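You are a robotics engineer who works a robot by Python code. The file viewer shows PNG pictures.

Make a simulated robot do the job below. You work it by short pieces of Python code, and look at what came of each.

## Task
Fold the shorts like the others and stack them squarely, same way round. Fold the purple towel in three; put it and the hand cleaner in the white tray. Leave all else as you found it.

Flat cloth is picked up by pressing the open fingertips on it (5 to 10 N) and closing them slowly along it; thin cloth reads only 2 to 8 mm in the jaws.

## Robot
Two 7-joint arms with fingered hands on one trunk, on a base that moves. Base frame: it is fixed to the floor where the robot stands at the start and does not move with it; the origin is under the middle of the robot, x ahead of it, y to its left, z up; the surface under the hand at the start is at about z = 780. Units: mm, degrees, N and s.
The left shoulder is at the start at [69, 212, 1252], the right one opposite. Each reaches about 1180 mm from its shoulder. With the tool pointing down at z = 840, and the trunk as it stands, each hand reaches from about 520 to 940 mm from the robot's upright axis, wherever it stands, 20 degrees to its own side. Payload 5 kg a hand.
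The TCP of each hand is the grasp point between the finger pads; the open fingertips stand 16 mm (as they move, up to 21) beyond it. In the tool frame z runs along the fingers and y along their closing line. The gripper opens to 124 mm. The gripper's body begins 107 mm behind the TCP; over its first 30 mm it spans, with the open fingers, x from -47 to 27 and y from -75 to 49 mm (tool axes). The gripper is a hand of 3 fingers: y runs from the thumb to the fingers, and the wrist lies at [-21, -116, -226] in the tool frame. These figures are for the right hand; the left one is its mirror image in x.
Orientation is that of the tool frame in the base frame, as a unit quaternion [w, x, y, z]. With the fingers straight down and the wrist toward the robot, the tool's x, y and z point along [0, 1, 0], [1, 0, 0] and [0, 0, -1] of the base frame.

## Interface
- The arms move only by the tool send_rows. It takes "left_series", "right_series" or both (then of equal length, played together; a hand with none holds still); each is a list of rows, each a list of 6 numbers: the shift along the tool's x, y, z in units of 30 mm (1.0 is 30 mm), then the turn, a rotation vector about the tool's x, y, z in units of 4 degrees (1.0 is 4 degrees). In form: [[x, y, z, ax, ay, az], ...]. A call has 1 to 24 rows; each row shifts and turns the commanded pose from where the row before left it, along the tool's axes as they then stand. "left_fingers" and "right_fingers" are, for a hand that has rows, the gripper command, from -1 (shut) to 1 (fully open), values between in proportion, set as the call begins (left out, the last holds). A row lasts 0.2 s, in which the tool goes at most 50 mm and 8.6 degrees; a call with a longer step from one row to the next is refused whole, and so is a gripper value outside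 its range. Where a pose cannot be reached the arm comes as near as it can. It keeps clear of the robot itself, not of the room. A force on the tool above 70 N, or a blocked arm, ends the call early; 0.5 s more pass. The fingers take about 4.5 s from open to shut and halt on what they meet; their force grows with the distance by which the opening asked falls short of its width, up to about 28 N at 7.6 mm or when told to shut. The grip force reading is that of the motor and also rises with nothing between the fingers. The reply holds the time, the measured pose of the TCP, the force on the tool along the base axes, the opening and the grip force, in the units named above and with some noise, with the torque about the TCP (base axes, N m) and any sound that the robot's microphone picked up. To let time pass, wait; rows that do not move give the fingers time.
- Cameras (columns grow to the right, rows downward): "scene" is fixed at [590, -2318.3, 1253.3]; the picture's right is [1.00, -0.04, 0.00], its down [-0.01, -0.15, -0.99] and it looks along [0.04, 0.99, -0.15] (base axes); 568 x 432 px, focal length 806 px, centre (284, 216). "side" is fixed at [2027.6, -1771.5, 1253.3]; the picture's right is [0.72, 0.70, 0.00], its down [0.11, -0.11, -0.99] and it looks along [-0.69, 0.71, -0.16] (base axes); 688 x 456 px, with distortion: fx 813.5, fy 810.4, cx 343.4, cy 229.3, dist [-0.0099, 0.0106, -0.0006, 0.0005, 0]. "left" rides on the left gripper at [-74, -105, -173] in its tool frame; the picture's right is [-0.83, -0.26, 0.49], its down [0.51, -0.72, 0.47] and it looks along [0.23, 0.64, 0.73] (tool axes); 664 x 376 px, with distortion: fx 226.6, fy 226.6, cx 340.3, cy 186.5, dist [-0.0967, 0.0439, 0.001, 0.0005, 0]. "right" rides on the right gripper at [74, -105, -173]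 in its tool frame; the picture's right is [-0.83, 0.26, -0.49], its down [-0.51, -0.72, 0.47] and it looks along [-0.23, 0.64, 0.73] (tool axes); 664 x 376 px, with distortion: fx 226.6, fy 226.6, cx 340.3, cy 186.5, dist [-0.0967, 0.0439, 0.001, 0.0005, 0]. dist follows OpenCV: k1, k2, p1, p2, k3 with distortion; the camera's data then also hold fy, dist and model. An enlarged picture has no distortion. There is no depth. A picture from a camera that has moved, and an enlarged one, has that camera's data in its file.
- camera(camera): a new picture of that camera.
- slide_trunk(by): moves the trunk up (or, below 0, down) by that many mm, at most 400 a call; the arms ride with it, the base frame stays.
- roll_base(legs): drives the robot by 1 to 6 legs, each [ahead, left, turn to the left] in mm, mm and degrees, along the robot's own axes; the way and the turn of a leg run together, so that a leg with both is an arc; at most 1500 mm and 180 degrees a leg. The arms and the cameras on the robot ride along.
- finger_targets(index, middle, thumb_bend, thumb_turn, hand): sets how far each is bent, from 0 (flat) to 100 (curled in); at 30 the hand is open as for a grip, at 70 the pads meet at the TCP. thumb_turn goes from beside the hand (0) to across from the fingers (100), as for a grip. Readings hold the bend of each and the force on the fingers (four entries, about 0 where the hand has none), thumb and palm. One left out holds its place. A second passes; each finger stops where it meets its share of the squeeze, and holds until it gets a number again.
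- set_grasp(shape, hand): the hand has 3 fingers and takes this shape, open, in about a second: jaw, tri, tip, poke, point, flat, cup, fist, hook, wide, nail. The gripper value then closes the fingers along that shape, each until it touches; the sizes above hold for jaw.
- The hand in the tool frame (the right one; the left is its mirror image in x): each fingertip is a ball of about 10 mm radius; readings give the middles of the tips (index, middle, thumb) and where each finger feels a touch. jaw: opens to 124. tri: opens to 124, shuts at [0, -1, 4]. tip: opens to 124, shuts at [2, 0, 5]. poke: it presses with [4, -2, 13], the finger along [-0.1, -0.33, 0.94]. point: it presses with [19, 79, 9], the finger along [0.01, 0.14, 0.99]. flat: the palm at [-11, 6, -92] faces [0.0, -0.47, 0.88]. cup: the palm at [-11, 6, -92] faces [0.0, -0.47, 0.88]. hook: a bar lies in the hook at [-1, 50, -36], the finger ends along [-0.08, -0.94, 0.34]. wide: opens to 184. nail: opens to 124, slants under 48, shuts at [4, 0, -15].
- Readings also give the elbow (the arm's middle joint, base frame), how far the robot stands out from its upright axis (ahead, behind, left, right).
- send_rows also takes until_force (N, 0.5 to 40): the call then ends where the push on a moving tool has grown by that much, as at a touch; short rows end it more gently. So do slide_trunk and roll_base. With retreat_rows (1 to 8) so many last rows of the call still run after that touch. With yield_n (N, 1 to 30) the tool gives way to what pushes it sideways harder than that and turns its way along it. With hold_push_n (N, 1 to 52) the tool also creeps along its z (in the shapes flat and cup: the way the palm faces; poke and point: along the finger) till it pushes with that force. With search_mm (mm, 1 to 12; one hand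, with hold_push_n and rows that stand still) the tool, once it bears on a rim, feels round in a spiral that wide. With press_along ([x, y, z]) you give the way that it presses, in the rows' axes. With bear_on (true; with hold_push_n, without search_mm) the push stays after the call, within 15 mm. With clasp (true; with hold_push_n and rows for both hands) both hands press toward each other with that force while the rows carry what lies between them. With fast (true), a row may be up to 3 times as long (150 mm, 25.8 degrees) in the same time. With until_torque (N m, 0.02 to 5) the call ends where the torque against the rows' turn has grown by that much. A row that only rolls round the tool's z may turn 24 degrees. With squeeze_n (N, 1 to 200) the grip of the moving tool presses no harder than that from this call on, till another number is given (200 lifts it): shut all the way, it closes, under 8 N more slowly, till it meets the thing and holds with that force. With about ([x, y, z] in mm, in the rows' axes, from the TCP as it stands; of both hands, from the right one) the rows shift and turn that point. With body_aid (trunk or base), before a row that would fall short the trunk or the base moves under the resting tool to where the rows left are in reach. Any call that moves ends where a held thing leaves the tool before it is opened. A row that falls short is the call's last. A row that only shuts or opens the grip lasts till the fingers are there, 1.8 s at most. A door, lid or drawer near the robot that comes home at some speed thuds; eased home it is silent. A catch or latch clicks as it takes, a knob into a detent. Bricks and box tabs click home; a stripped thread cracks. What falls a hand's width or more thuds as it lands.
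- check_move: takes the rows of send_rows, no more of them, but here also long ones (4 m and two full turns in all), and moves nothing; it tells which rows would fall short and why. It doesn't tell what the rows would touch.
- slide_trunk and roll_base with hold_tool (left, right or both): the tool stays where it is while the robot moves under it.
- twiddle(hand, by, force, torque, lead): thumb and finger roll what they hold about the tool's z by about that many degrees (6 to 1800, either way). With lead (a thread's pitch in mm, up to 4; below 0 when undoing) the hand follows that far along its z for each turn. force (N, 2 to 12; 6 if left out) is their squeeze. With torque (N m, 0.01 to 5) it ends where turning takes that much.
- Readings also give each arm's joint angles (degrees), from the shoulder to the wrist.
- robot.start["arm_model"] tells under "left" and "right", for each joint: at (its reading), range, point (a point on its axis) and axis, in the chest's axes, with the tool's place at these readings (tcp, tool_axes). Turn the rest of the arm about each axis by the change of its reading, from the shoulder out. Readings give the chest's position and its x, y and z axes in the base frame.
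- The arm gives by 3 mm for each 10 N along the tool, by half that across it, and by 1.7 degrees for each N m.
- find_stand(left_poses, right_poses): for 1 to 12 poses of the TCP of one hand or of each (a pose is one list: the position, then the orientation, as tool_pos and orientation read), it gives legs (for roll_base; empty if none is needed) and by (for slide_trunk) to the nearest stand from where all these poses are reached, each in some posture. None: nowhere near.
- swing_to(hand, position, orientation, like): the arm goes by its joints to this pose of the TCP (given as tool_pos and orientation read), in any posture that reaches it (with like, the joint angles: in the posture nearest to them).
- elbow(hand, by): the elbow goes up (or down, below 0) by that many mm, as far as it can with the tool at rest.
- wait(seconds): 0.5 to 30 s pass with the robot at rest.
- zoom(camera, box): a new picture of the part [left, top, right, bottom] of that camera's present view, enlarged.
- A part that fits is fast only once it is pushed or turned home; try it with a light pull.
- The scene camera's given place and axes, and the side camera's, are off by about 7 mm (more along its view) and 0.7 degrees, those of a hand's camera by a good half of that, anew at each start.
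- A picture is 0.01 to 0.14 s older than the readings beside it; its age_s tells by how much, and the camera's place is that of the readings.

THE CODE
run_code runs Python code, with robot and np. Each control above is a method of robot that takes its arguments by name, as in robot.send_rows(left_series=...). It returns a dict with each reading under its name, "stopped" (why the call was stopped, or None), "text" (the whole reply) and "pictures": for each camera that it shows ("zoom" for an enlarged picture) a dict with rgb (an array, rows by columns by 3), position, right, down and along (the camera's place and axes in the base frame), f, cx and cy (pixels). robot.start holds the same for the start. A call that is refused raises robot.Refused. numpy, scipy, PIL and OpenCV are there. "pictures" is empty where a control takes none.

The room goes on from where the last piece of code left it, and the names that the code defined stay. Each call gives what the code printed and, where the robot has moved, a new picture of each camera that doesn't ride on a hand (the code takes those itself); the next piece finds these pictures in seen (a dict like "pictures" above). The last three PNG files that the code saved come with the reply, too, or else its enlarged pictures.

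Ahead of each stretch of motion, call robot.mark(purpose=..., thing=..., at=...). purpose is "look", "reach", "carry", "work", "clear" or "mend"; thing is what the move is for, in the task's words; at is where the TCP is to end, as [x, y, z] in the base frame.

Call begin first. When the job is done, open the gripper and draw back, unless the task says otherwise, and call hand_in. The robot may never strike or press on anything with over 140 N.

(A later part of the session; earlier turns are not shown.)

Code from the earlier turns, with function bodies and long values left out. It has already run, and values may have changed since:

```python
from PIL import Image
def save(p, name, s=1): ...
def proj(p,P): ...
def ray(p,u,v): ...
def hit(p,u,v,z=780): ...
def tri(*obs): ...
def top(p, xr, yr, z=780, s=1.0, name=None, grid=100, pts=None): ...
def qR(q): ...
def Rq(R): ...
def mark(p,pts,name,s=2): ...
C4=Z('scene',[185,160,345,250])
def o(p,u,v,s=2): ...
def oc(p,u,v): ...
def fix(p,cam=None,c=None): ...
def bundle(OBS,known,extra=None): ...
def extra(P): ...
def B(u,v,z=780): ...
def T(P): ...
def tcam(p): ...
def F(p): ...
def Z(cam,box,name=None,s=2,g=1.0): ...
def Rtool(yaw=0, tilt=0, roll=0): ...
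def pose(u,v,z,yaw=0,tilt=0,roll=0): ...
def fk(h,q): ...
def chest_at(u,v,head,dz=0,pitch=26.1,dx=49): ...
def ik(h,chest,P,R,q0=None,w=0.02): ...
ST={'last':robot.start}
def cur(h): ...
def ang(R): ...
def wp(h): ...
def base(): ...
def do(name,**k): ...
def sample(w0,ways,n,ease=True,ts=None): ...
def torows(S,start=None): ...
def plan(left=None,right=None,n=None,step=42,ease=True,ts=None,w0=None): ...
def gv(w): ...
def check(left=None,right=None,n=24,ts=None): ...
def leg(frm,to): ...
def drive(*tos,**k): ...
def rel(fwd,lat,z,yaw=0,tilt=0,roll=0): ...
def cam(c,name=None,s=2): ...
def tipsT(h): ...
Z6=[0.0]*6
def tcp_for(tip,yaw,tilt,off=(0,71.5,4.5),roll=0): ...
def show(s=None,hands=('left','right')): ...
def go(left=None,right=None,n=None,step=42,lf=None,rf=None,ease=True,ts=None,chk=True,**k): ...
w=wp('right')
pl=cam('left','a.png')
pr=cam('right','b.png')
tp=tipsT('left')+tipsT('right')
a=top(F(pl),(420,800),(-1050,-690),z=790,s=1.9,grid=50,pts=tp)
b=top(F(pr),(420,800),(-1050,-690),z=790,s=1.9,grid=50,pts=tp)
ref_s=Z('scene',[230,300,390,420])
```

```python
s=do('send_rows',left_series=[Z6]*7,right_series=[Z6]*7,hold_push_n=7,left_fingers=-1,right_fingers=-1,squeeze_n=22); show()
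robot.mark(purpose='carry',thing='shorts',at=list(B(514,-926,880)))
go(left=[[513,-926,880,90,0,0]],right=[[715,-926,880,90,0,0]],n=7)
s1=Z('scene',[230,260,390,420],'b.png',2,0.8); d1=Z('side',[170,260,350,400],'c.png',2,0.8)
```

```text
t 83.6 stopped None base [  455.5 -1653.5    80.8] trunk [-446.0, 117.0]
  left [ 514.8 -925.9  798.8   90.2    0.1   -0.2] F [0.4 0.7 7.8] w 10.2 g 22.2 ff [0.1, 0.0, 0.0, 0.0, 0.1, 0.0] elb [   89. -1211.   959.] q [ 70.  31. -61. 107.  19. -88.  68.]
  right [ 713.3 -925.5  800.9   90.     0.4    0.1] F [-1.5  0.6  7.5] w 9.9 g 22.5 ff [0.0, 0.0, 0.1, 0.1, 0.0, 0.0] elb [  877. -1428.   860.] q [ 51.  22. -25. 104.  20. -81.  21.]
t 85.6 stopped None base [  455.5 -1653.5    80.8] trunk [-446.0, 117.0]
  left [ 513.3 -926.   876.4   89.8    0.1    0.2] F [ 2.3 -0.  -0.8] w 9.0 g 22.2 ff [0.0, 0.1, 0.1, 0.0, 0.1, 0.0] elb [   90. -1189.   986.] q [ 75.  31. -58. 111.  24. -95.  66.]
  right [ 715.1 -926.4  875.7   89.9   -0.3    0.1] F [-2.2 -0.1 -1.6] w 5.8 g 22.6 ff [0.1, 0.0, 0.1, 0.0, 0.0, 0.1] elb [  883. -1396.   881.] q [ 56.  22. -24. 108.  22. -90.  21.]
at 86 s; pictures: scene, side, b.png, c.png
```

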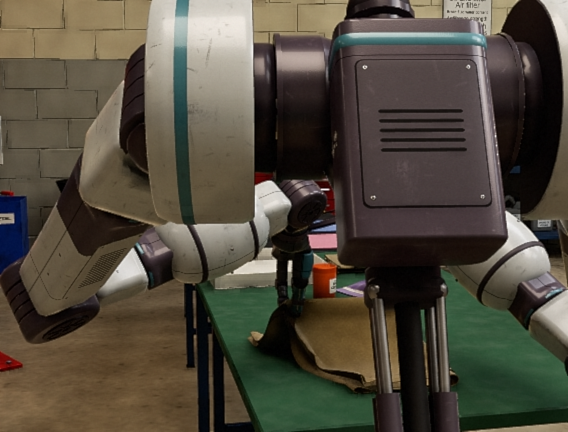

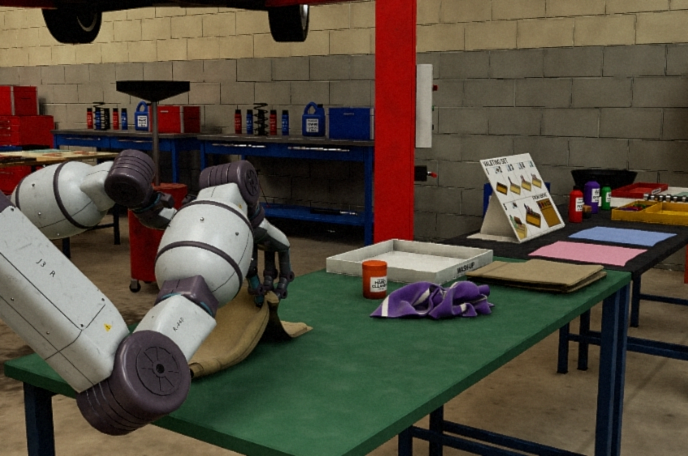

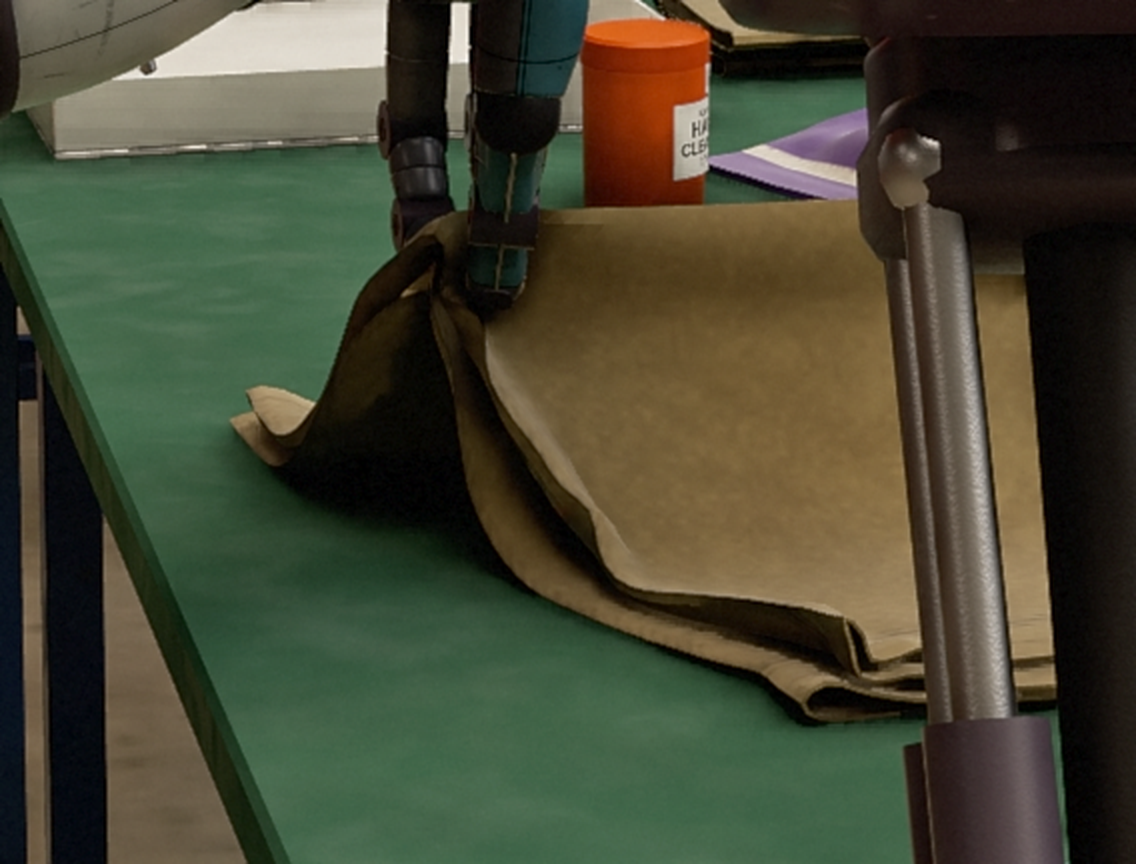

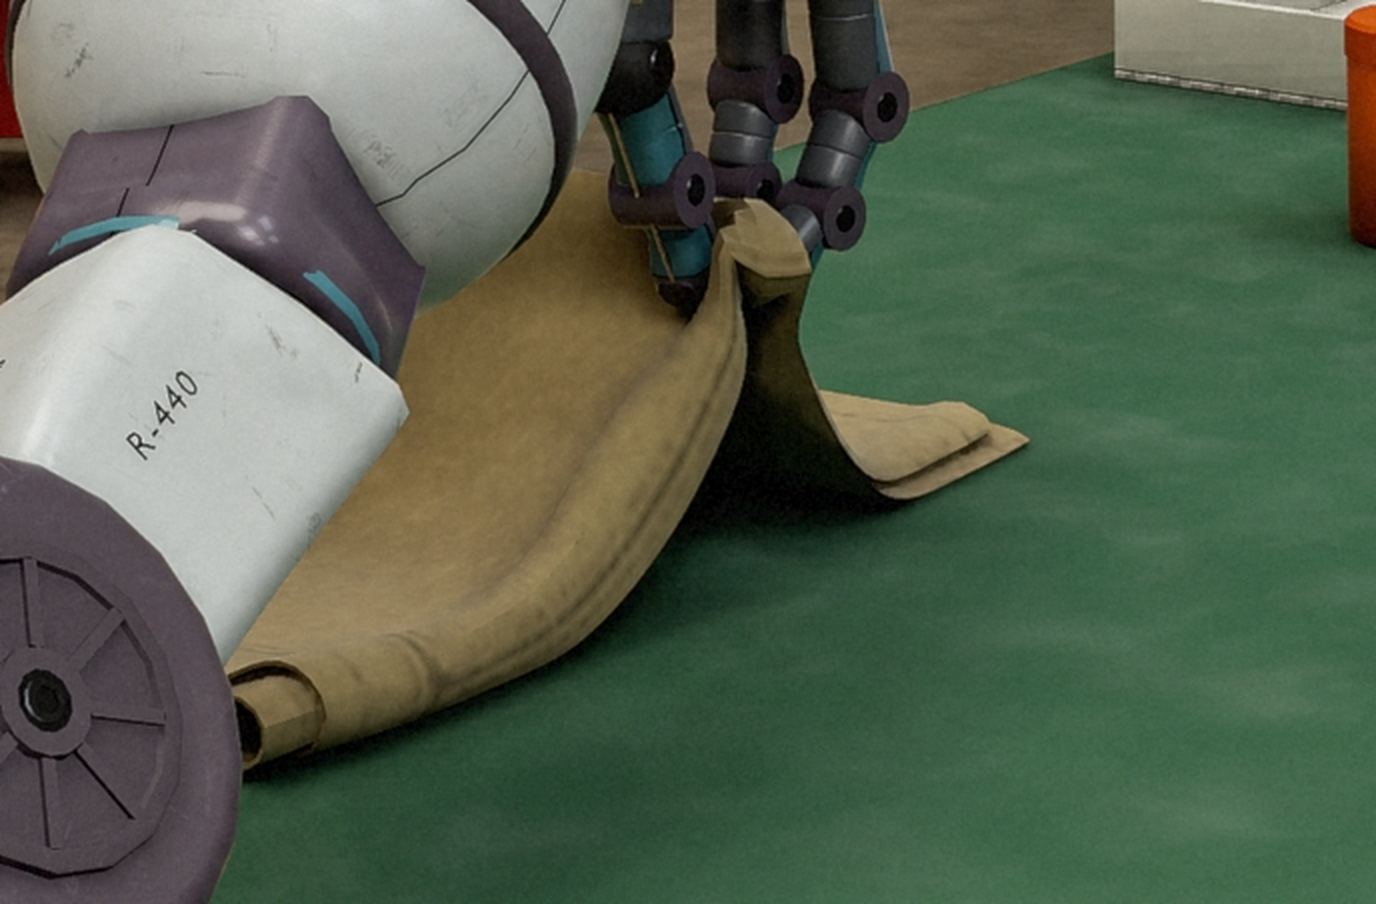

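```python
for fw,tl in((740,0),(800,0),(760,15)):
    print(fw,tl,check(left=[[513,-926,1060,90,0,0],rel(fw,101,1160,0,tl)],right=[[715,-926,1060,90,0,0],rel(fw,-101,1160,0,tl)],ts=[0,2,3.3]).split('fingertips')[0])
for ur in (120,200):
  ch=chest_at(ur,-83,0)
  for u,z,tl in((800,1160,0),(810,1060,0),(900,980,0),(1060,830,0),(1060,830,-15)):
    q_,e,el=ik('left',ch,B(u,18,z),Rtool(0,tl),[75,35,-55,110,25,-95,60]); print(ur,u,z,tl,round(e),q_.round(),T(el).round())
```

```text
740 0 every row is in reach
left 
800 0 every row is in reach
left 
760 15 every row is in reach
left 
120 800 1160 0 0 [  94.   35.  -45.  120.   50. -112.   58.] [ 575.  379. 1123.]
120 810 1060 0 0 [  84.   36.  -46.  121.   41. -105.   56.] [ 541.  387. 1058.]
120 900 980 0 0 [ 82.  33. -50. 107.  35. -92.  51.] [ 542.  369. 1036.]
120 1060 830 0 0 [ 82.  22. -55.  72.  31. -68.  40.] [ 576.  283. 1018.]
120 1060 830 -15 0 [ 87.  16. -51.  57.  39. -78.  30.] [ 608.  230. 1046.]
200 800 1160 0 0 [  99.   41.  -51.  131.   59. -112.   70.] [ 637.  421. 1165.]
200 810 1060 0 0 [  81.   38.  -45.  132.   43. -111.   63.] [ 604.  403. 1049.]
200 900 980 0 0 [ 78.  37. -50. 119.  35. -98.  57.] [ 594.  396. 1025.]
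200 1060 830 0 0 [ 77.  29. -55.  88.  29. -74.  47.] [618. 333. 996.]
200 1060 830 -15 0 [ 81.  23. -52.  77.  40. -84.  38.] [ 649.  292. 1012.]
at 86 s; pictures: scene, side
```

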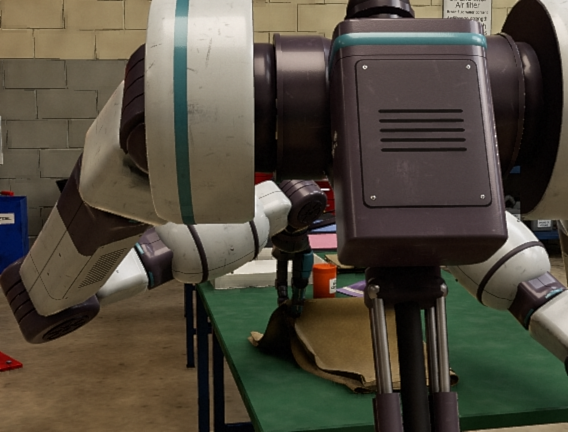

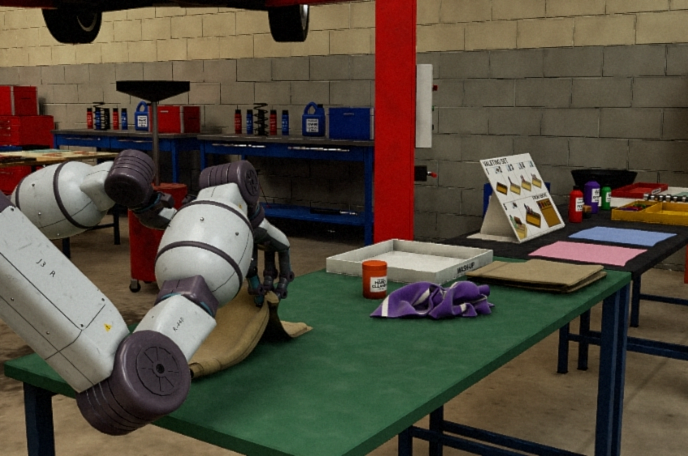

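```python
robot.mark(purpose='carry',thing='shorts',at=list(B(*rel(690,101,1160)[:3])))
go(left=[[513,-935,1050,90,3,0],rel(690,101,1160,0,10)],right=[[715,-935,1050,90,3,0],rel(690,-101,1160,0,10)],ts=[0,2,3.5],n=15)
s1=Z('scene',[200,150,440,400],'b.png',2,0.8); d1=Z('side',[60,130,400,400],'c.png',2,0.8)
```

```text
t 89.2 stopped None base [  455.5 -1653.5    80.8] trunk [-446.0, 117.0]
  left [ 465.8 -954.9 1159.6   80.6    9.9    0.1] F [ 1.5  0.3 -0.2] w 8.6 g 21.6 ff [0.1, 0.0, 0.0, 0.0, 0.0, 0.0] elb [   38. -1139.  1140.] q [  96.   39.  -51.  125.   44. -104.   62.]
  right [ 665.4 -988.5 1158.6   80.9   10.2    0. ] F [-1.6  0.3 -1.3] w 5.8 g 22.1 ff [0.0, 0.0, 0.0, 0.0, 0.1, 0.0] elb [  936. -1276.  1038.] q [  83.   27.  -34.  126.   31. -115.   47.]
at 90 s; pictures: scene, side, b.png, c.png
```

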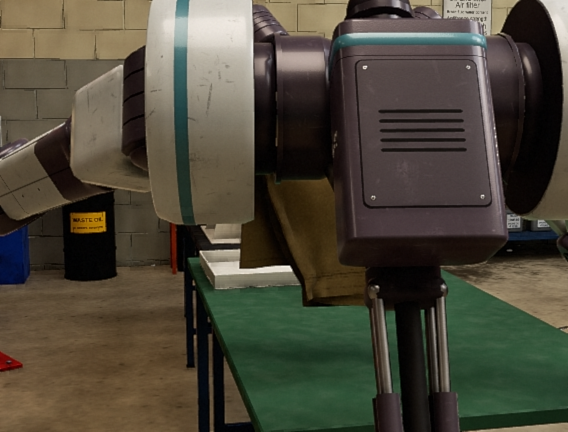

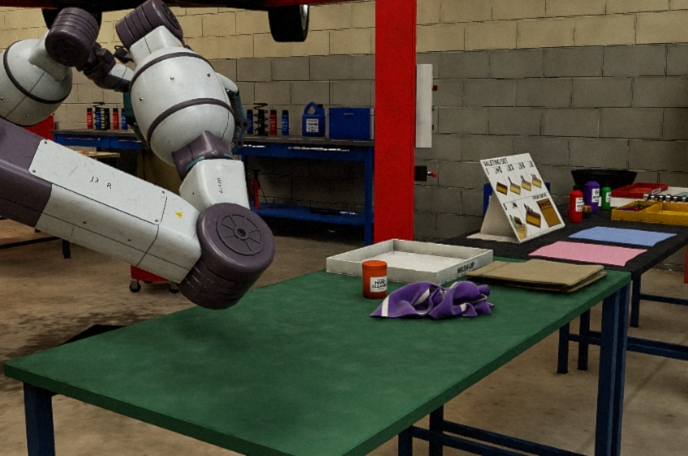

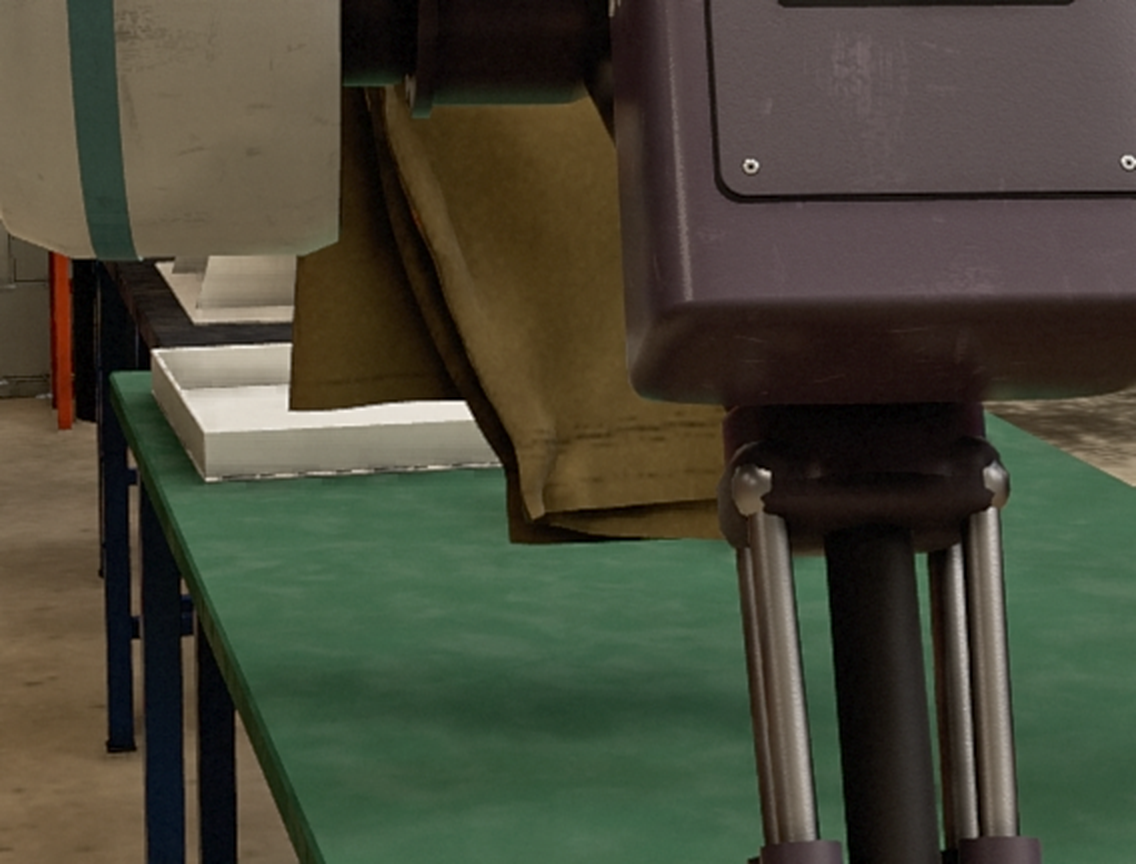

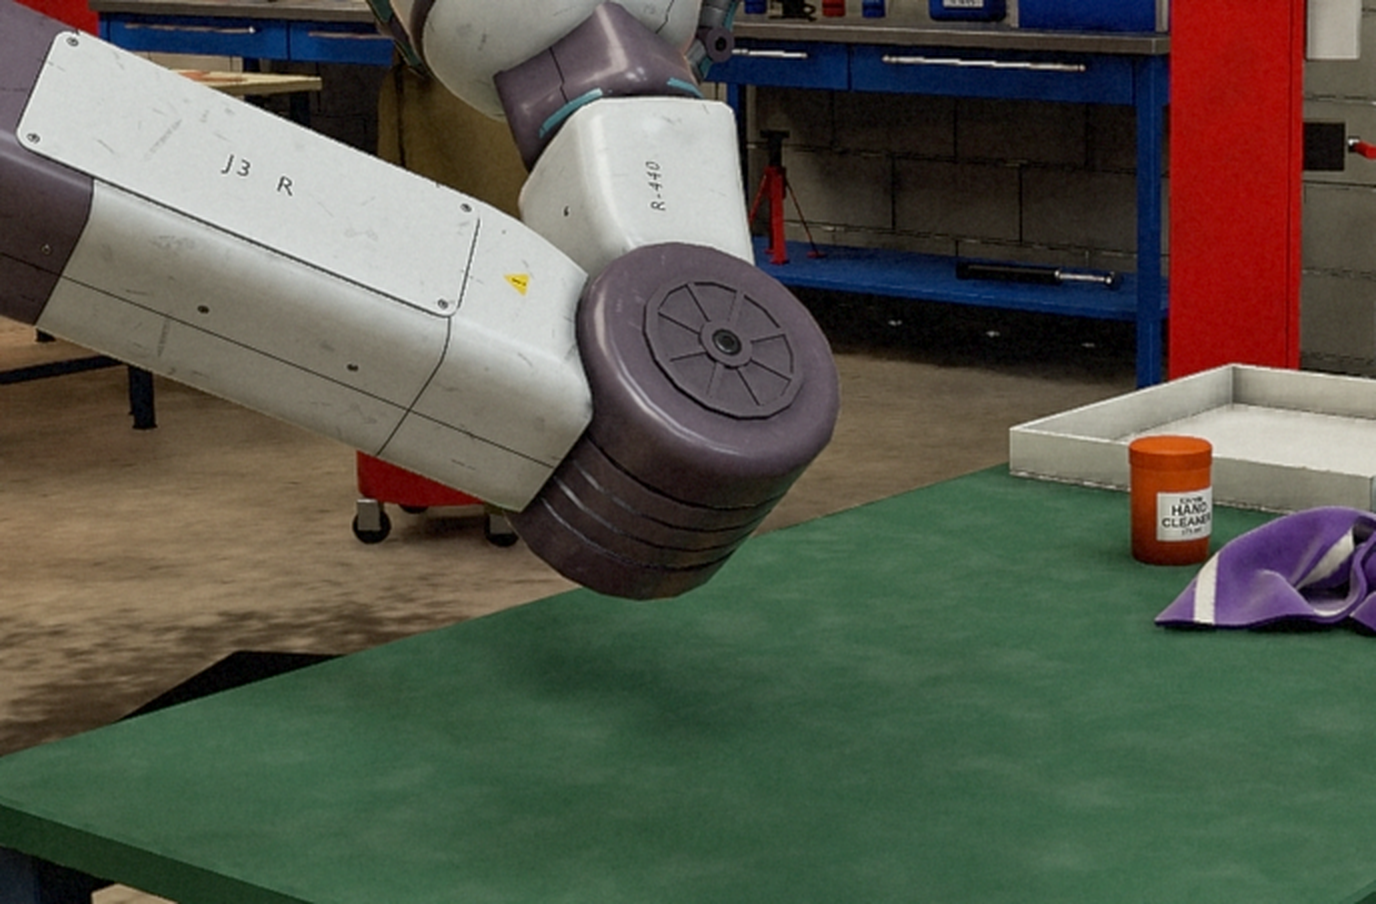

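```python
o_,d_=ray(F(s1),512/2,542/2); print('waist end',o_+d_*(-975-o_[1])/d_[1])
e1=Z('side',[440,140,600,260],'a.png',2,0.8)
save(C4,'b.png',2.4)
```

```text
waist end [ 522.12798417 -975.          891.04399741]
at 92 s; pictures: a.png, b.png
```

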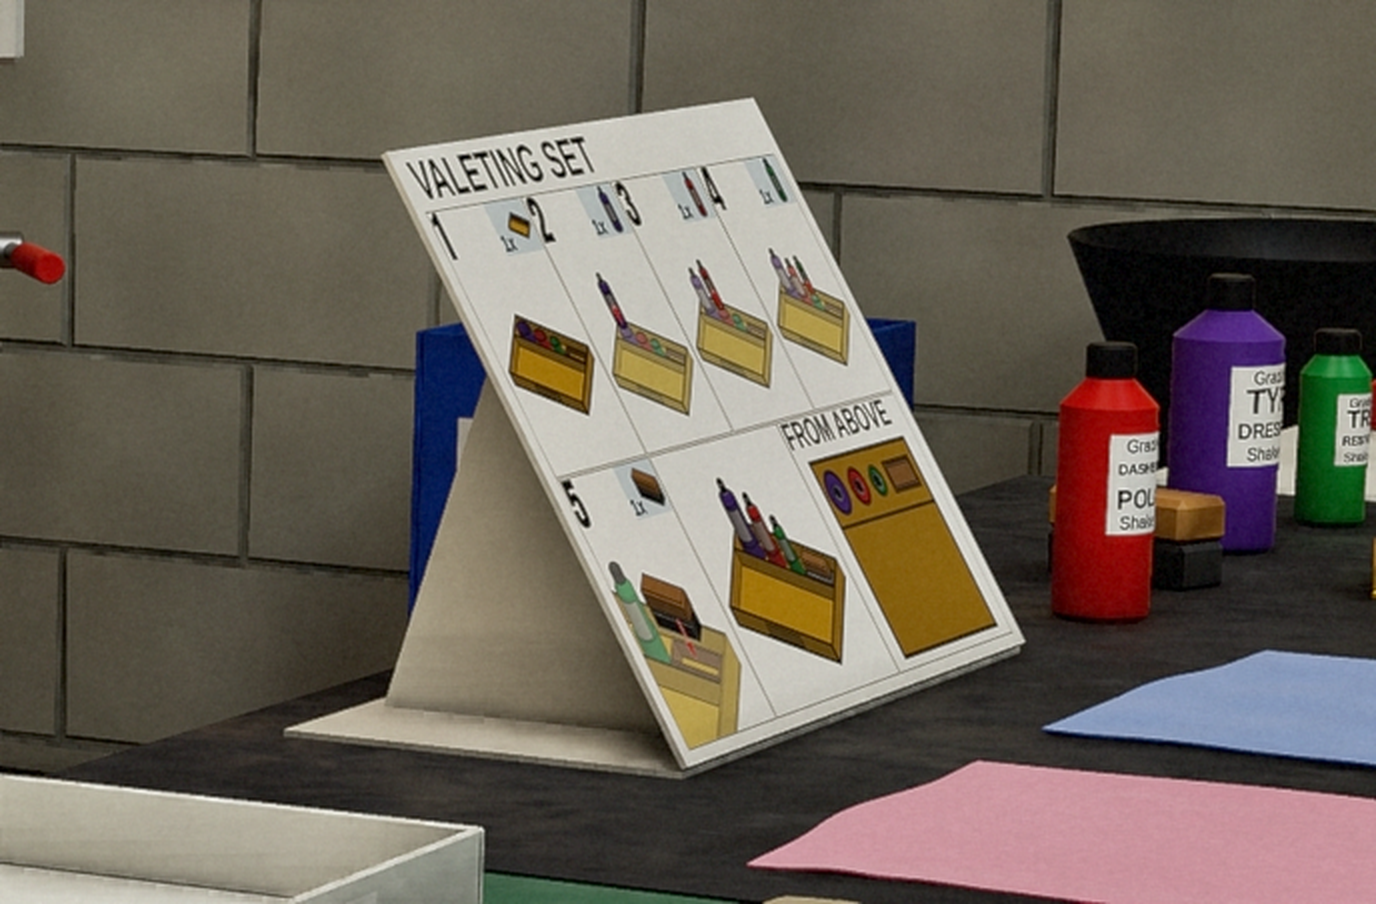

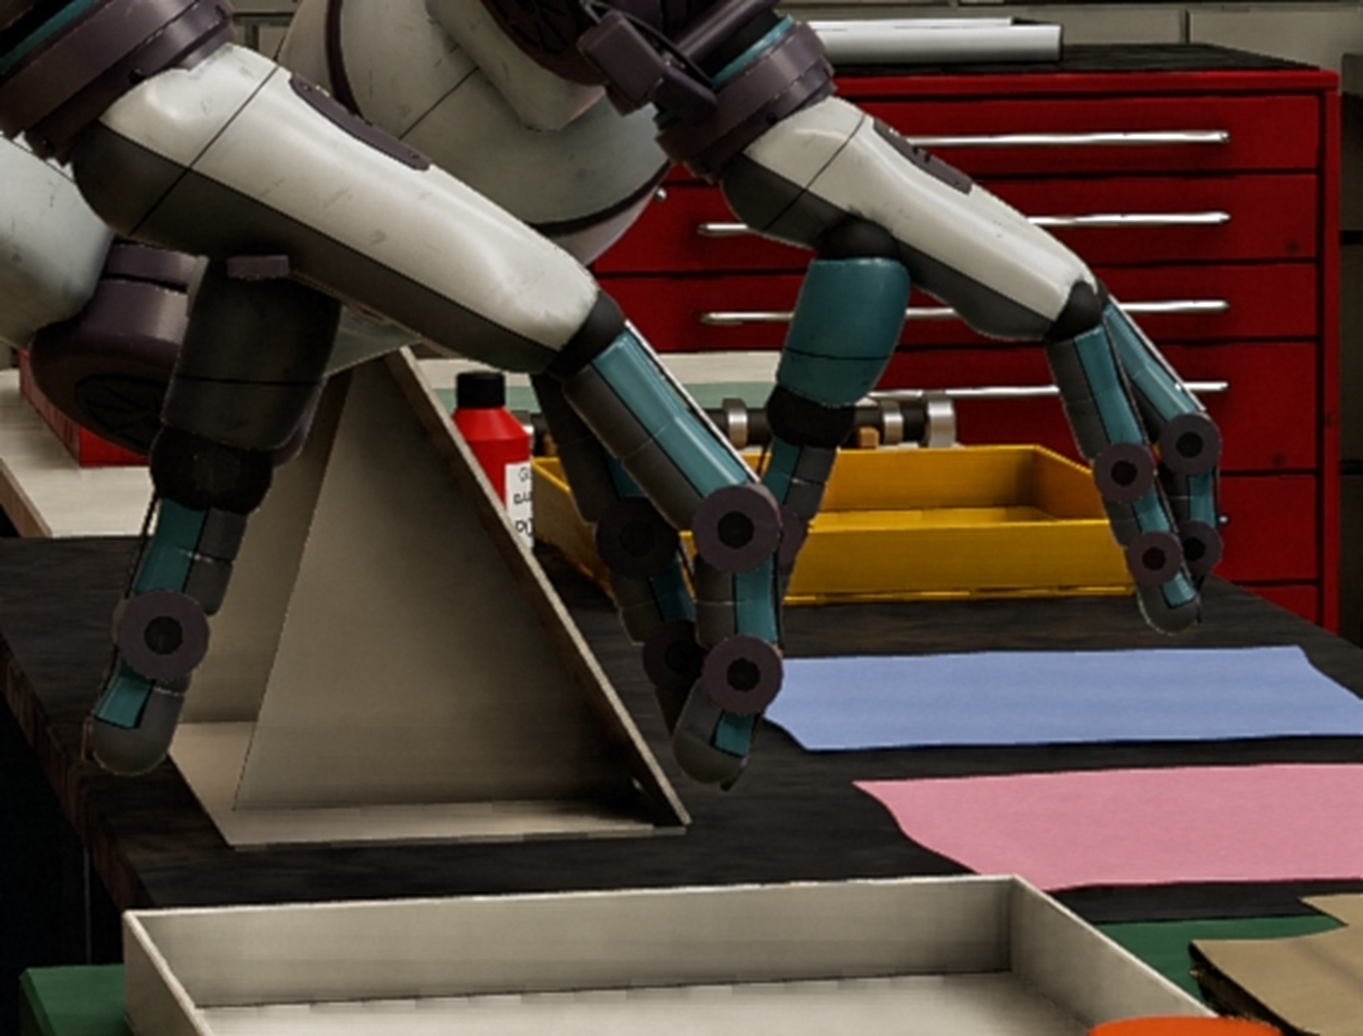

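```python
a,e=tri((F(e1),683/2,775/2),(F(C4),688/2.4,830/2.4)); print('front foot',a.round(),e)
b,e=tri((F(e1),285/2,733/2),(F(C4),230/2.4,845/2.4)); print('back foot',b.round(),e)
print('far foot',hit(F(e1),1025/2,645/2,a[2]).round())
o_,d_=ray(F(e1),385/2,153/2); print('top near',(o_+d_*(a[1]-o_[1])/d_[1]).round())
for ur,vr,hd in((140,-83,0),(140,-200,0),(140,-250,0),(140,-300,10)):
  ch=chest_at(ur,vr,hd); print('stand',ur,vr,hd)
  for u,z,tl in((830,1160,10),(803,1065,10),(900,980,0),(1045,835,-20)):
    q_,e,el=ik('left',ch,B(u,18,z),Rtool(0,tl),[85,35,-55,115,35,-100,60]); q2_,e2,el2=ik('right',ch,B(u,-183,z),Rtool(0,tl),[70,27,-30,115,30,-100,40])
    print('  ',u,z,tl,round(e),q_.round(),T(el).round(),'|',round(e2),q2_.round(),T(el2).round())
```

```text
front foot [712. 385. 782.] [0.1, 0.1]
back foot [521. 389. 782.] [0.3, 0.3]
far foot [716. 815. 782.]
top near [ 565.  385. 1045.]
stand 140 -83 0
   830 1160 10 0 [  93.   37.  -47.  125.   42. -106.   59.] [ 581.  398. 1121.] | 0 [  86.   31.  -38.  125.   35. -112.   51.] [ 587. -519. 1063.]
   803 1065 10 0 [  84.   41.  -51.  130.   34. -101.   63.] [ 541.  421. 1071.] | 0 [  70.   28.  -34.  130.   22. -110.   46.] [ 528. -501.  961.]
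   900 980 0 0 [ 83.  36. -54. 110.  37. -92.  55.] [ 558.  388. 1052.] | 0 [  71.   25.  -35.  110.   25. -101.   40.] [ 539. -477.  958.]
   1045 835 -20 0 [ 88.  18. -55.  61.  45. -83.  32.] [ 625.  250. 1051.] | 0 [ 81.  12. -37.  61.  30. -89.  25.] [ 611. -372. 1006.]
stand 140 -200 0
   830 1160 10 0 [ 88.  52. -40. 126.  49. -97.  52.] [ 499.  372. 1130.] | 0 [  96.   23.  -53.  120.   35. -112.   64.] [ 639. -573. 1119.]
   803 1065 10 0 [ 79.  57. -45. 132.  42. -89.  58.] [ 449.  399. 1103.] | 0 [  81.   21.  -50.  125.   21. -112.   59.] [ 593. -560. 1009.]
   900 980 0 0 [ 80.  48. -49. 111.  43. -85.  48.] [ 497.  348. 1070.] | 0 [  74.   15.  -42.  105.   19. -104.   46.] [ 575. -508.  960.]
   1045 835 -20 0 [ 86.  26. -52.  63.  48. -82.  25.] [ 601.  199. 1054.] | 0 [ 84.   3. -40.  55.  27. -88.  30.] [ 627. -411. 1020.]
stand 140 -250 0
   830 1160 10 0 [ 86.  58. -38. 125.  52. -92.  49.] [ 459.  354. 1140.] | 0 [  99.   19.  -57.  116.   35. -112.   68.] [ 656. -586. 1137.]
   803 1065 10 0 [ 78.  64. -43. 131.  46. -82.  55.] [ 404.  381. 1129.] | 0 [  86.   18.  -57.  122.   22. -112.   65.] [ 618. -581. 1036.]
   900 980 0 0 [ 79.  53. -47. 110.  46. -81.  45.] [ 469.  325. 1082.] | 0 [  76.   10.  -45.  102.   17. -104.   48.] [ 587. -520.  965.]
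   1045 835 -20 0 [ 86.  29. -50.  62.  50. -81.  21.] [ 592.  172. 1057.] | 0 [ 85.  -2. -41.  51.  25. -86.  32.] [ 632. -423. 1033.]
stand 140 -300 10
   830 1160 10 0 [ 89.  48. -41. 119.  52. -89.  41.] [ 418.  310. 1124.] | 0 [ 105.   27.  -64.  118.   40. -112.   78.] [ 704. -610. 1186.]
   803 1065 10 0 [ 81.  54. -45. 124.  46. -81.  46.] [ 363.  331. 1097.] | 0 [  94.   28.  -65.  123.   30. -112.   79.] [ 683. -614. 1102.]
   900 980 0 0 [ 83.  42. -50. 103.  47. -80.  36.] [ 435.  274. 1067.] | 0 [  74.   15.  -41.  105.   15. -107.   51.] [ 622. -536.  960.]
   1045 835 -20 0 [ 91.  17. -52.  49.  49. -78.  12.] [ 575.  104. 1075.] | 0 [ 83.   7. -38.  58.  25. -90.  37.] [ 657. -457. 1013.]
at 92 s; pictures: none, as the robot has not moved
```

```python
robot.mark(purpose='carry',thing='shorts',at=list(B(820,-160,1160)))
drive((90,-1480,45),(110,-1000,10),(140,-320,5))
s1=Z('scene',[230,90,470,320],'b.png',2,0.8); d1=Z('side',[380,100,640,330],'c.png',2,0.8)
```

```text
t 106.1 stopped None base [ 130.7 -320.5    5.9] trunk [-446.0, 118.0]
  left [ 804.8 -152.2 1159.4    5.7    9.8   -0. ] F [ 1.2 -1.5 -0.6] w 8.6 g 22.5 ff [0.0, 0.0, 0.0, 0.0, 0.1, 0.1] elb [ 518.  212. 1140.] q [  96.   39.  -51.  125.   44. -104.   62.]
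  right [ 824.2 -353.5 1158.8    5.9   10.1   -0. ] F [-0.2  2.  -1.3] w 5.8 g 22.3 ff [0.0, 0.1, 0.0, 0.1, 0.0, 0.0] elb [ 617. -690. 1038.] q [  83.   27.  -33.  126.   31. -115.   47.]
at 107 s; pictures: scene, side, b.png, c.png
```

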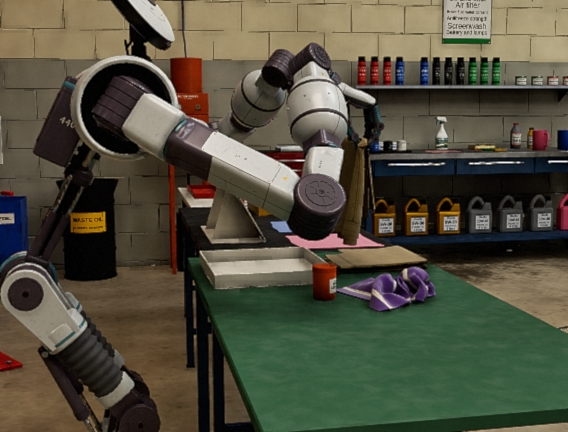

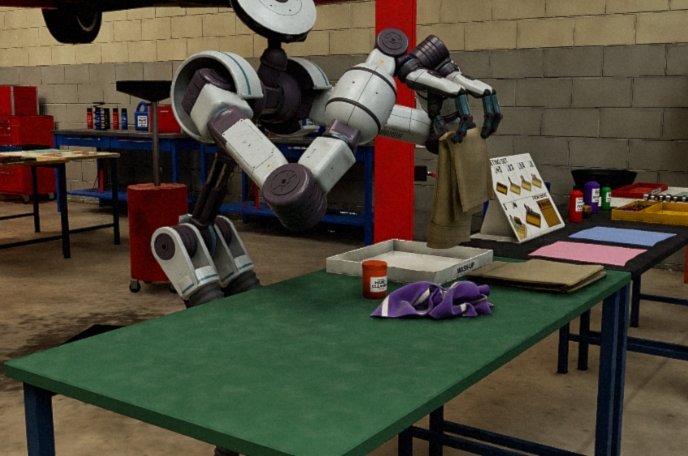

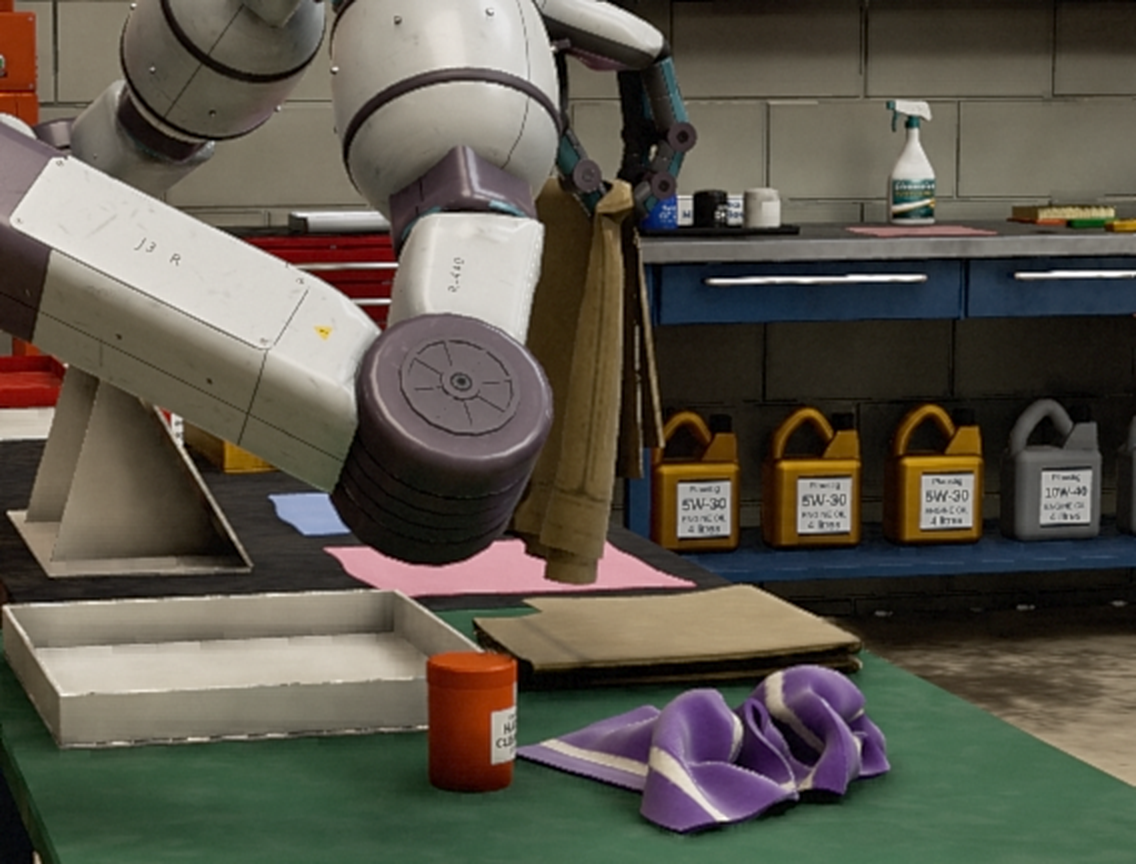

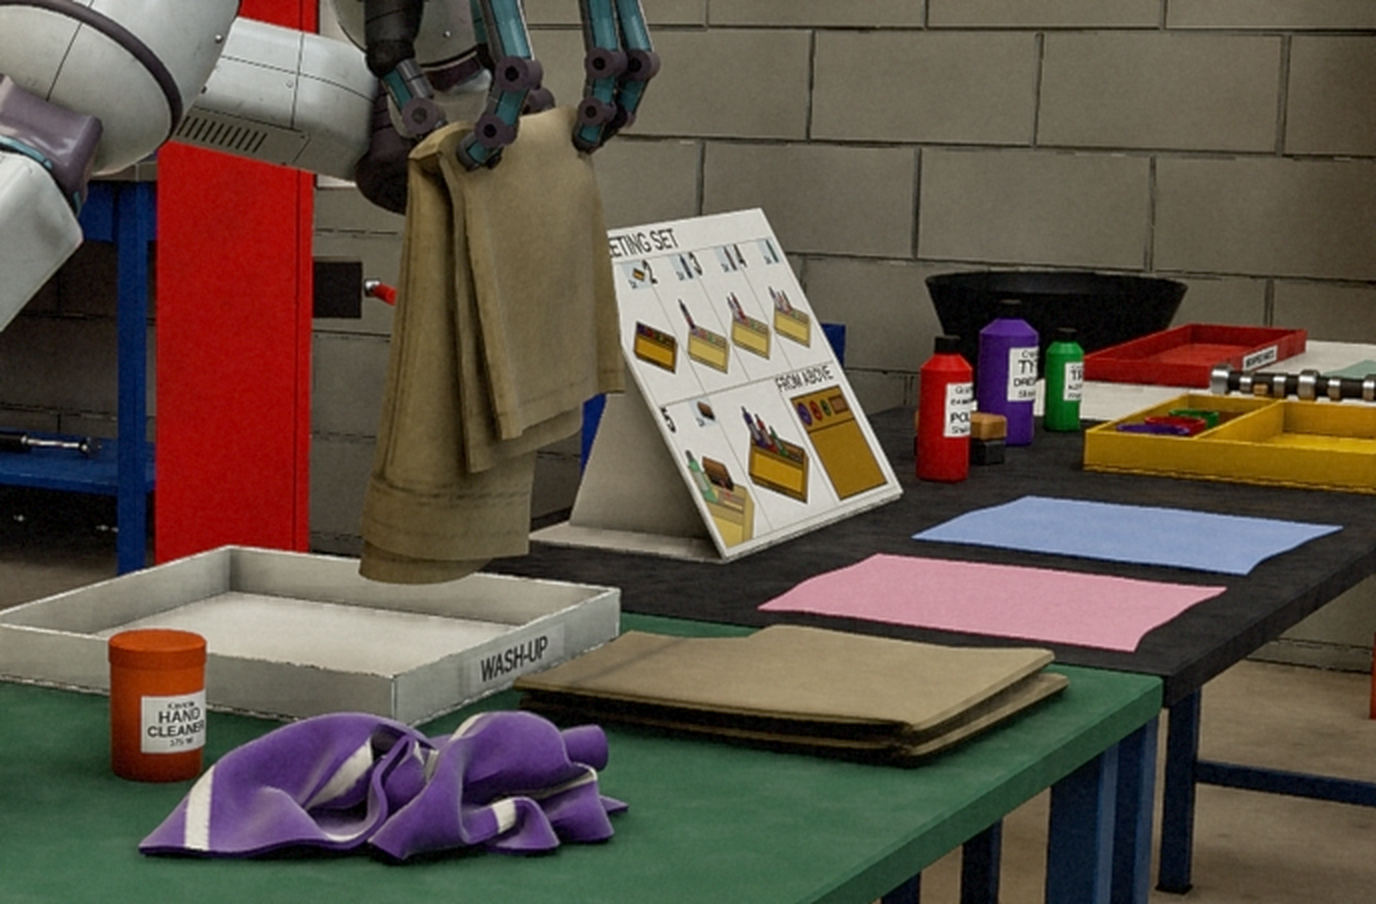

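```python
for nm,a,b in [('waist centre fold',(368,578),(572,582)),('outer leg',(505,438),(661,447)),('inner leg',(471,472),(632,477)),('fold end',(415,150),(605,205))]:
    X,e=tri((F(d1),a[0]/2,a[1]/2),(F(s1),b[0]/2,b[1]/2)); print(nm,X.round(),e)
pl=cam('left','a.png'); pr=cam('right','b.png')
ch=chest_at(*base())
for u,z,tl in((815,1085,10),(880,1000,5),(960,915,-5),(1045,835,-20)):
    q_,e,el=ik('left',ch,B(u,18,z),Rtool(0,tl),ST['last']['left_joint angles']); q2_,e2,el2=ik('right',ch,B(u,-183,z),Rtool(0,tl),ST['last']['right_joint angles'])
    print('  ',u,z,tl,round(e),q_.round(),T(el).round(),'|',round(e2),q2_.round(),T(el2).round())
L=[[815,18,1085,0,10,0],[880,18,1000,0,5,0],[960,18,915,0,-5,0],[1050,18,835,0,-20,0]]
print(check(left=L,right=[[w[0],-184]+w[2:] for w in L]))
```

```text
waist centre fold [ 790. -392.  898.] [0.3, 0.3]
outer leg [ 864. -360.  986.] [0.5, 0.5]
inner leg [ 843. -361.  965.] [1.4, 1.4]
fold end [ 813. -385. 1158.] [0.8, 0.8]
   815 1085 10 0 [ 83.  61. -46. 122.  51. -77.  46.] [ 359.  325. 1137.] | 0 [  94.   19.  -62.  116.   27. -112.   73.] [ 664. -601. 1091.]
   880 1000 5 0 [ 82.  54. -50. 110.  48. -74.  41.] [ 400.  293. 1100.] | 0 [  79.   13.  -50.  105.   15. -105.   56.] [ 617. -562.  986.]
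   960 915 -5 0 [ 84.  42. -53.  88.  50. -74.  31.] [ 471.  229. 1072.] | 0 [ 79.   9. -47.  85.  20. -95.  50.] [ 619. -536.  988.]
   1045 835 -20 0 [ 91.  23. -53.  49.  52. -77.  12.] [ 575.  101. 1081.] | 0 [ 88.  -1. -43.  47.  27. -85.  36.] [ 647. -450. 1048.]
every row is in reach
left fingertips at the last pose, as now bent (base frame): [[1043.0, 192.0, 826.0], [1038.0, 216.0, 829.0], [1023.0, 194.0, 837.0]]
right fingertips at the last pose, as now bent (base frame): [[1073.0, 11.0, 827.0], [1078.0, -13.0, 828.0], [1055.0, -1.0, 837.0]]
at 108 s; pictures: scene, side, a.png, b.png
```

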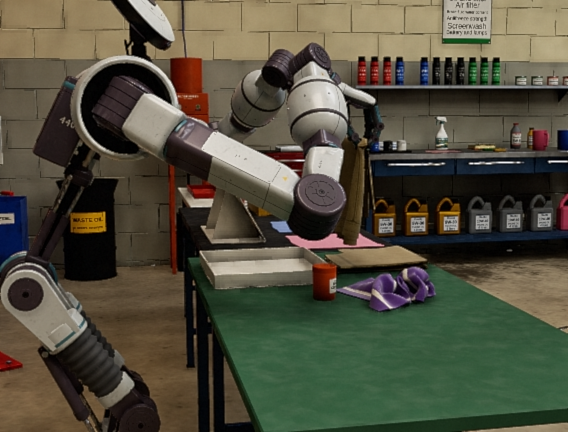

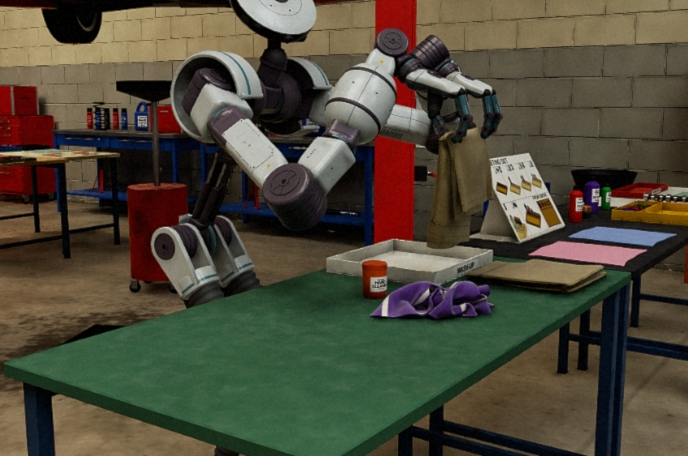

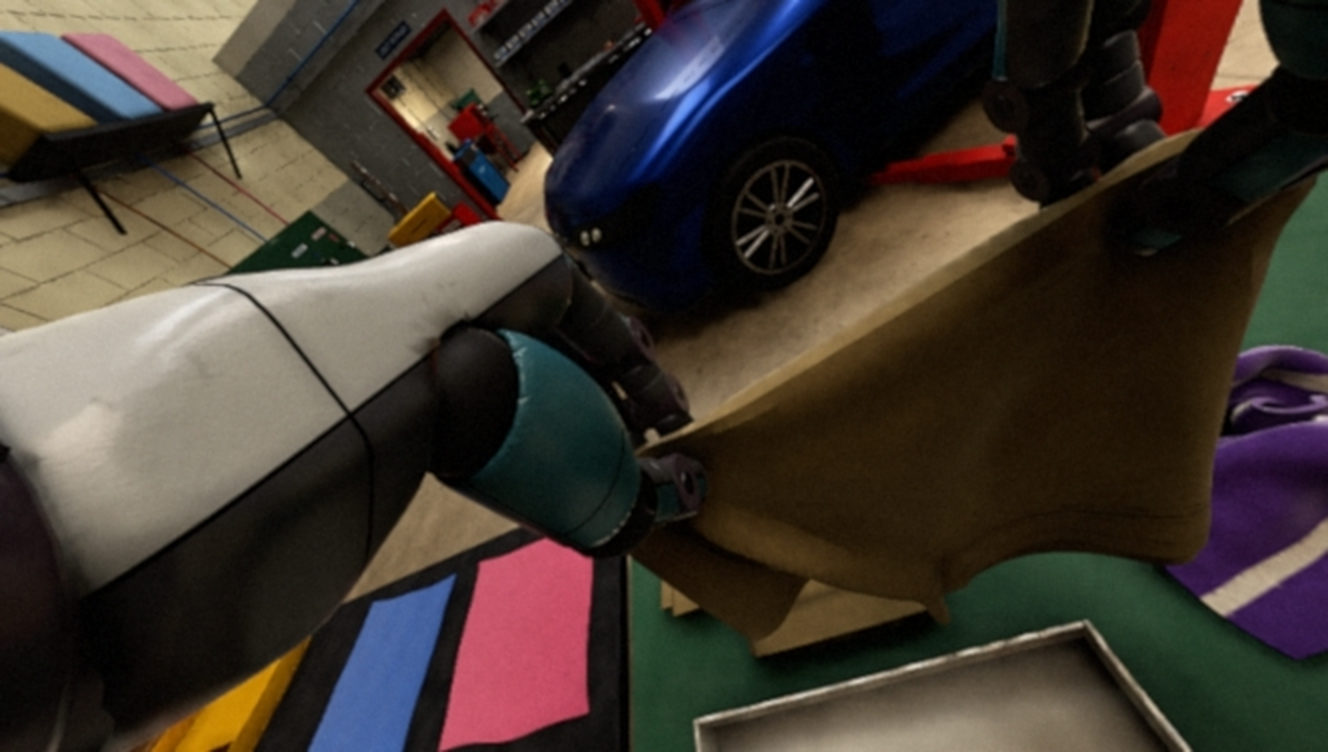

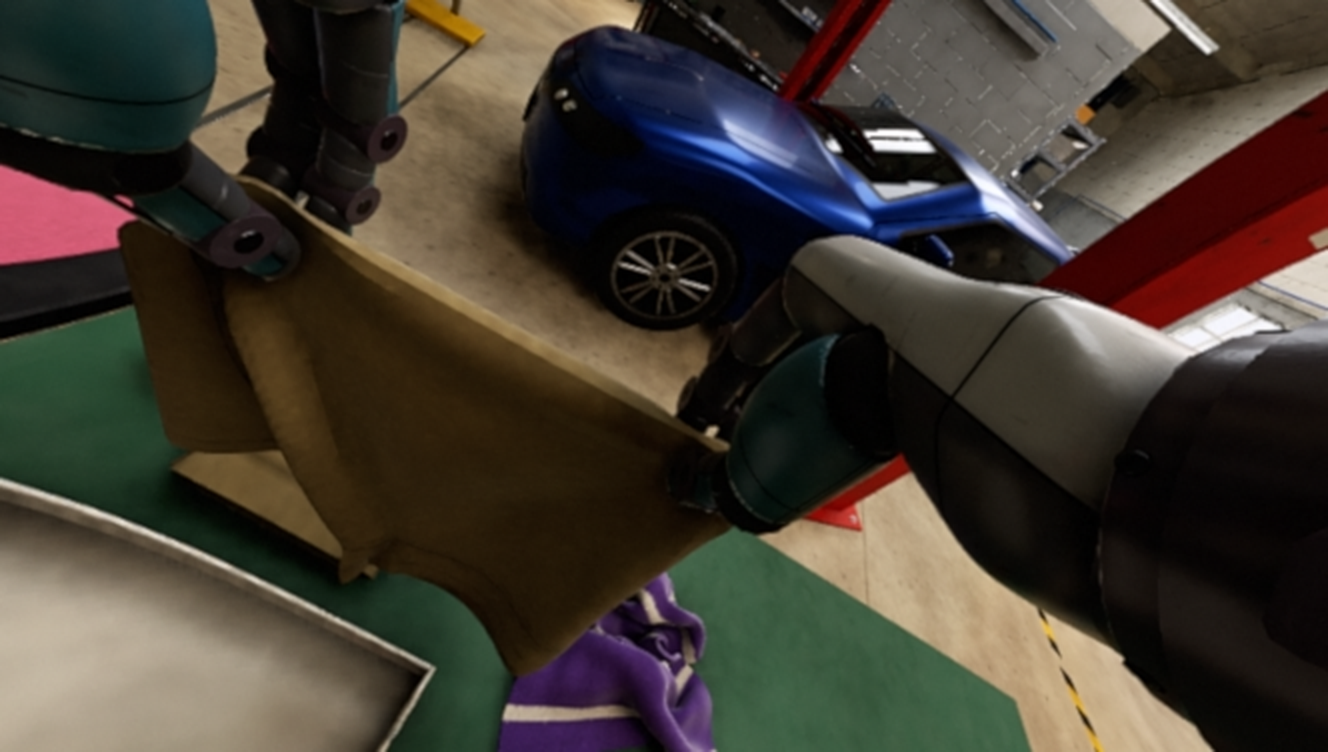

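```python
def pair(ws,vl=14,vr=-188): return dict(left=[[w[0],vl+(w[3] if len(w)>3 else 0),w[1],0,w[2],0] for w in ws],right=[[w[0],vr+(w[3] if len(w)>3 else 0),w[1],0,w[2],0] for w in ws])
robot.mark(purpose='carry',thing='shorts',at=list(B(835,14,982)))
ws=[(765,1135,15,-25),(755,1085,15),(778,1030,12),(803,997,8),(835,982,5)]
print(check(**pair(ws),ts=[0,3,4,5,5.8,6.6]))
for u,z,tl in [w[:3] for w in ws]:
    q_,e,el=ik('left',ch,B(u,14,z),Rtool(0,tl),ST['last']['left_joint angles']); q2_,e2,el2=ik('right',ch,B(u,-188,z),Rtool(0,tl),ST['last']['right_joint angles'])
    print('  ',u,z,tl,round(e),q_.round(),T(el).round(),'|',round(e2),q2_.round(),T(el2).round())
go(**pair(ws[:2]),ts=[0,3,4.2],n=12)
s1=Z('scene',[230,130,470,320],'b.png',2,0.8); d1=Z('side',[420,130,640,320],'c.png',2,0.8)
```

```text
every row is in reach
left fingertips at the last pose, as now bent (base frame): [[835.0, 152.0, 979.0], [829.0, 175.0, 980.0], [812.0, 153.0, 980.0]]
right fingertips at the last pose, as now bent (base frame): [[865.0, -30.0, 978.0], [869.0, -54.0, 979.0], [845.0, -43.0, 979.0]]
   765 1135 15 0 [ 84.  67. -43. 131.  52. -77.  51.] [ 321.  346. 1166.] | 0 [ 110.   23.  -74.  124.   38. -112.   89.] [ 686. -629. 1213.]
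   755 1085 15 0 [ 81.  70. -48. 133.  47. -72.  54.] [ 296.  353. 1166.] | 0 [ 105.   23.  -76.  126.   33. -112.   90.] [ 680. -630. 1172.]
   778 1030 12 0 [ 79.  67. -50. 129.  44. -70.  53.] [ 311.  344. 1142.] | 0 [  89.   20.  -66.  122.   21. -112.   76.] [ 646. -617. 1055.]
   803 997 8 0 [ 78.  63. -51. 123.  45. -71.  49.] [ 336.  329. 1120.] | 0 [  76.   14.  -53.  117.   11. -112.   61.] [ 598. -576.  963.]
   835 982 5 0 [ 79.  58. -51. 117.  47. -73.  45.] [ 366.  312. 1104.] | 0 [  76.   14.  -51.  112.   13. -108.   59.] [ 600. -574.  965.]
t 111.0 stopped None base [ 130.7 -320.7    5.9] trunk [-446.0, 118.0]
  left [ 755.3   13.2 1085.6   -0.1   14.9    0.2] F [ 1.3 -0.7 -0.7] w 8.3 g 22.5 ff [0.0, 0.1, 0.0, 0.0, 0.0, 0.0] elb [ 298.  347. 1148.] q [ 76.  69. -42. 133.  47. -74.  52.]
  right [ 754.4 -188.5 1084.9   -0.1   14.7   -0.2] F [-0.   0.4 -1.7] w 5.8 g 21.9 ff [0.1, 0.0, 0.0, 0.0, 0.1, 0.0] elb [ 685. -637. 1215.] q [ 111.   23.  -82.  126.   37. -109.   95.]
at 112 s; pictures: scene, side, b.png, c.png
```

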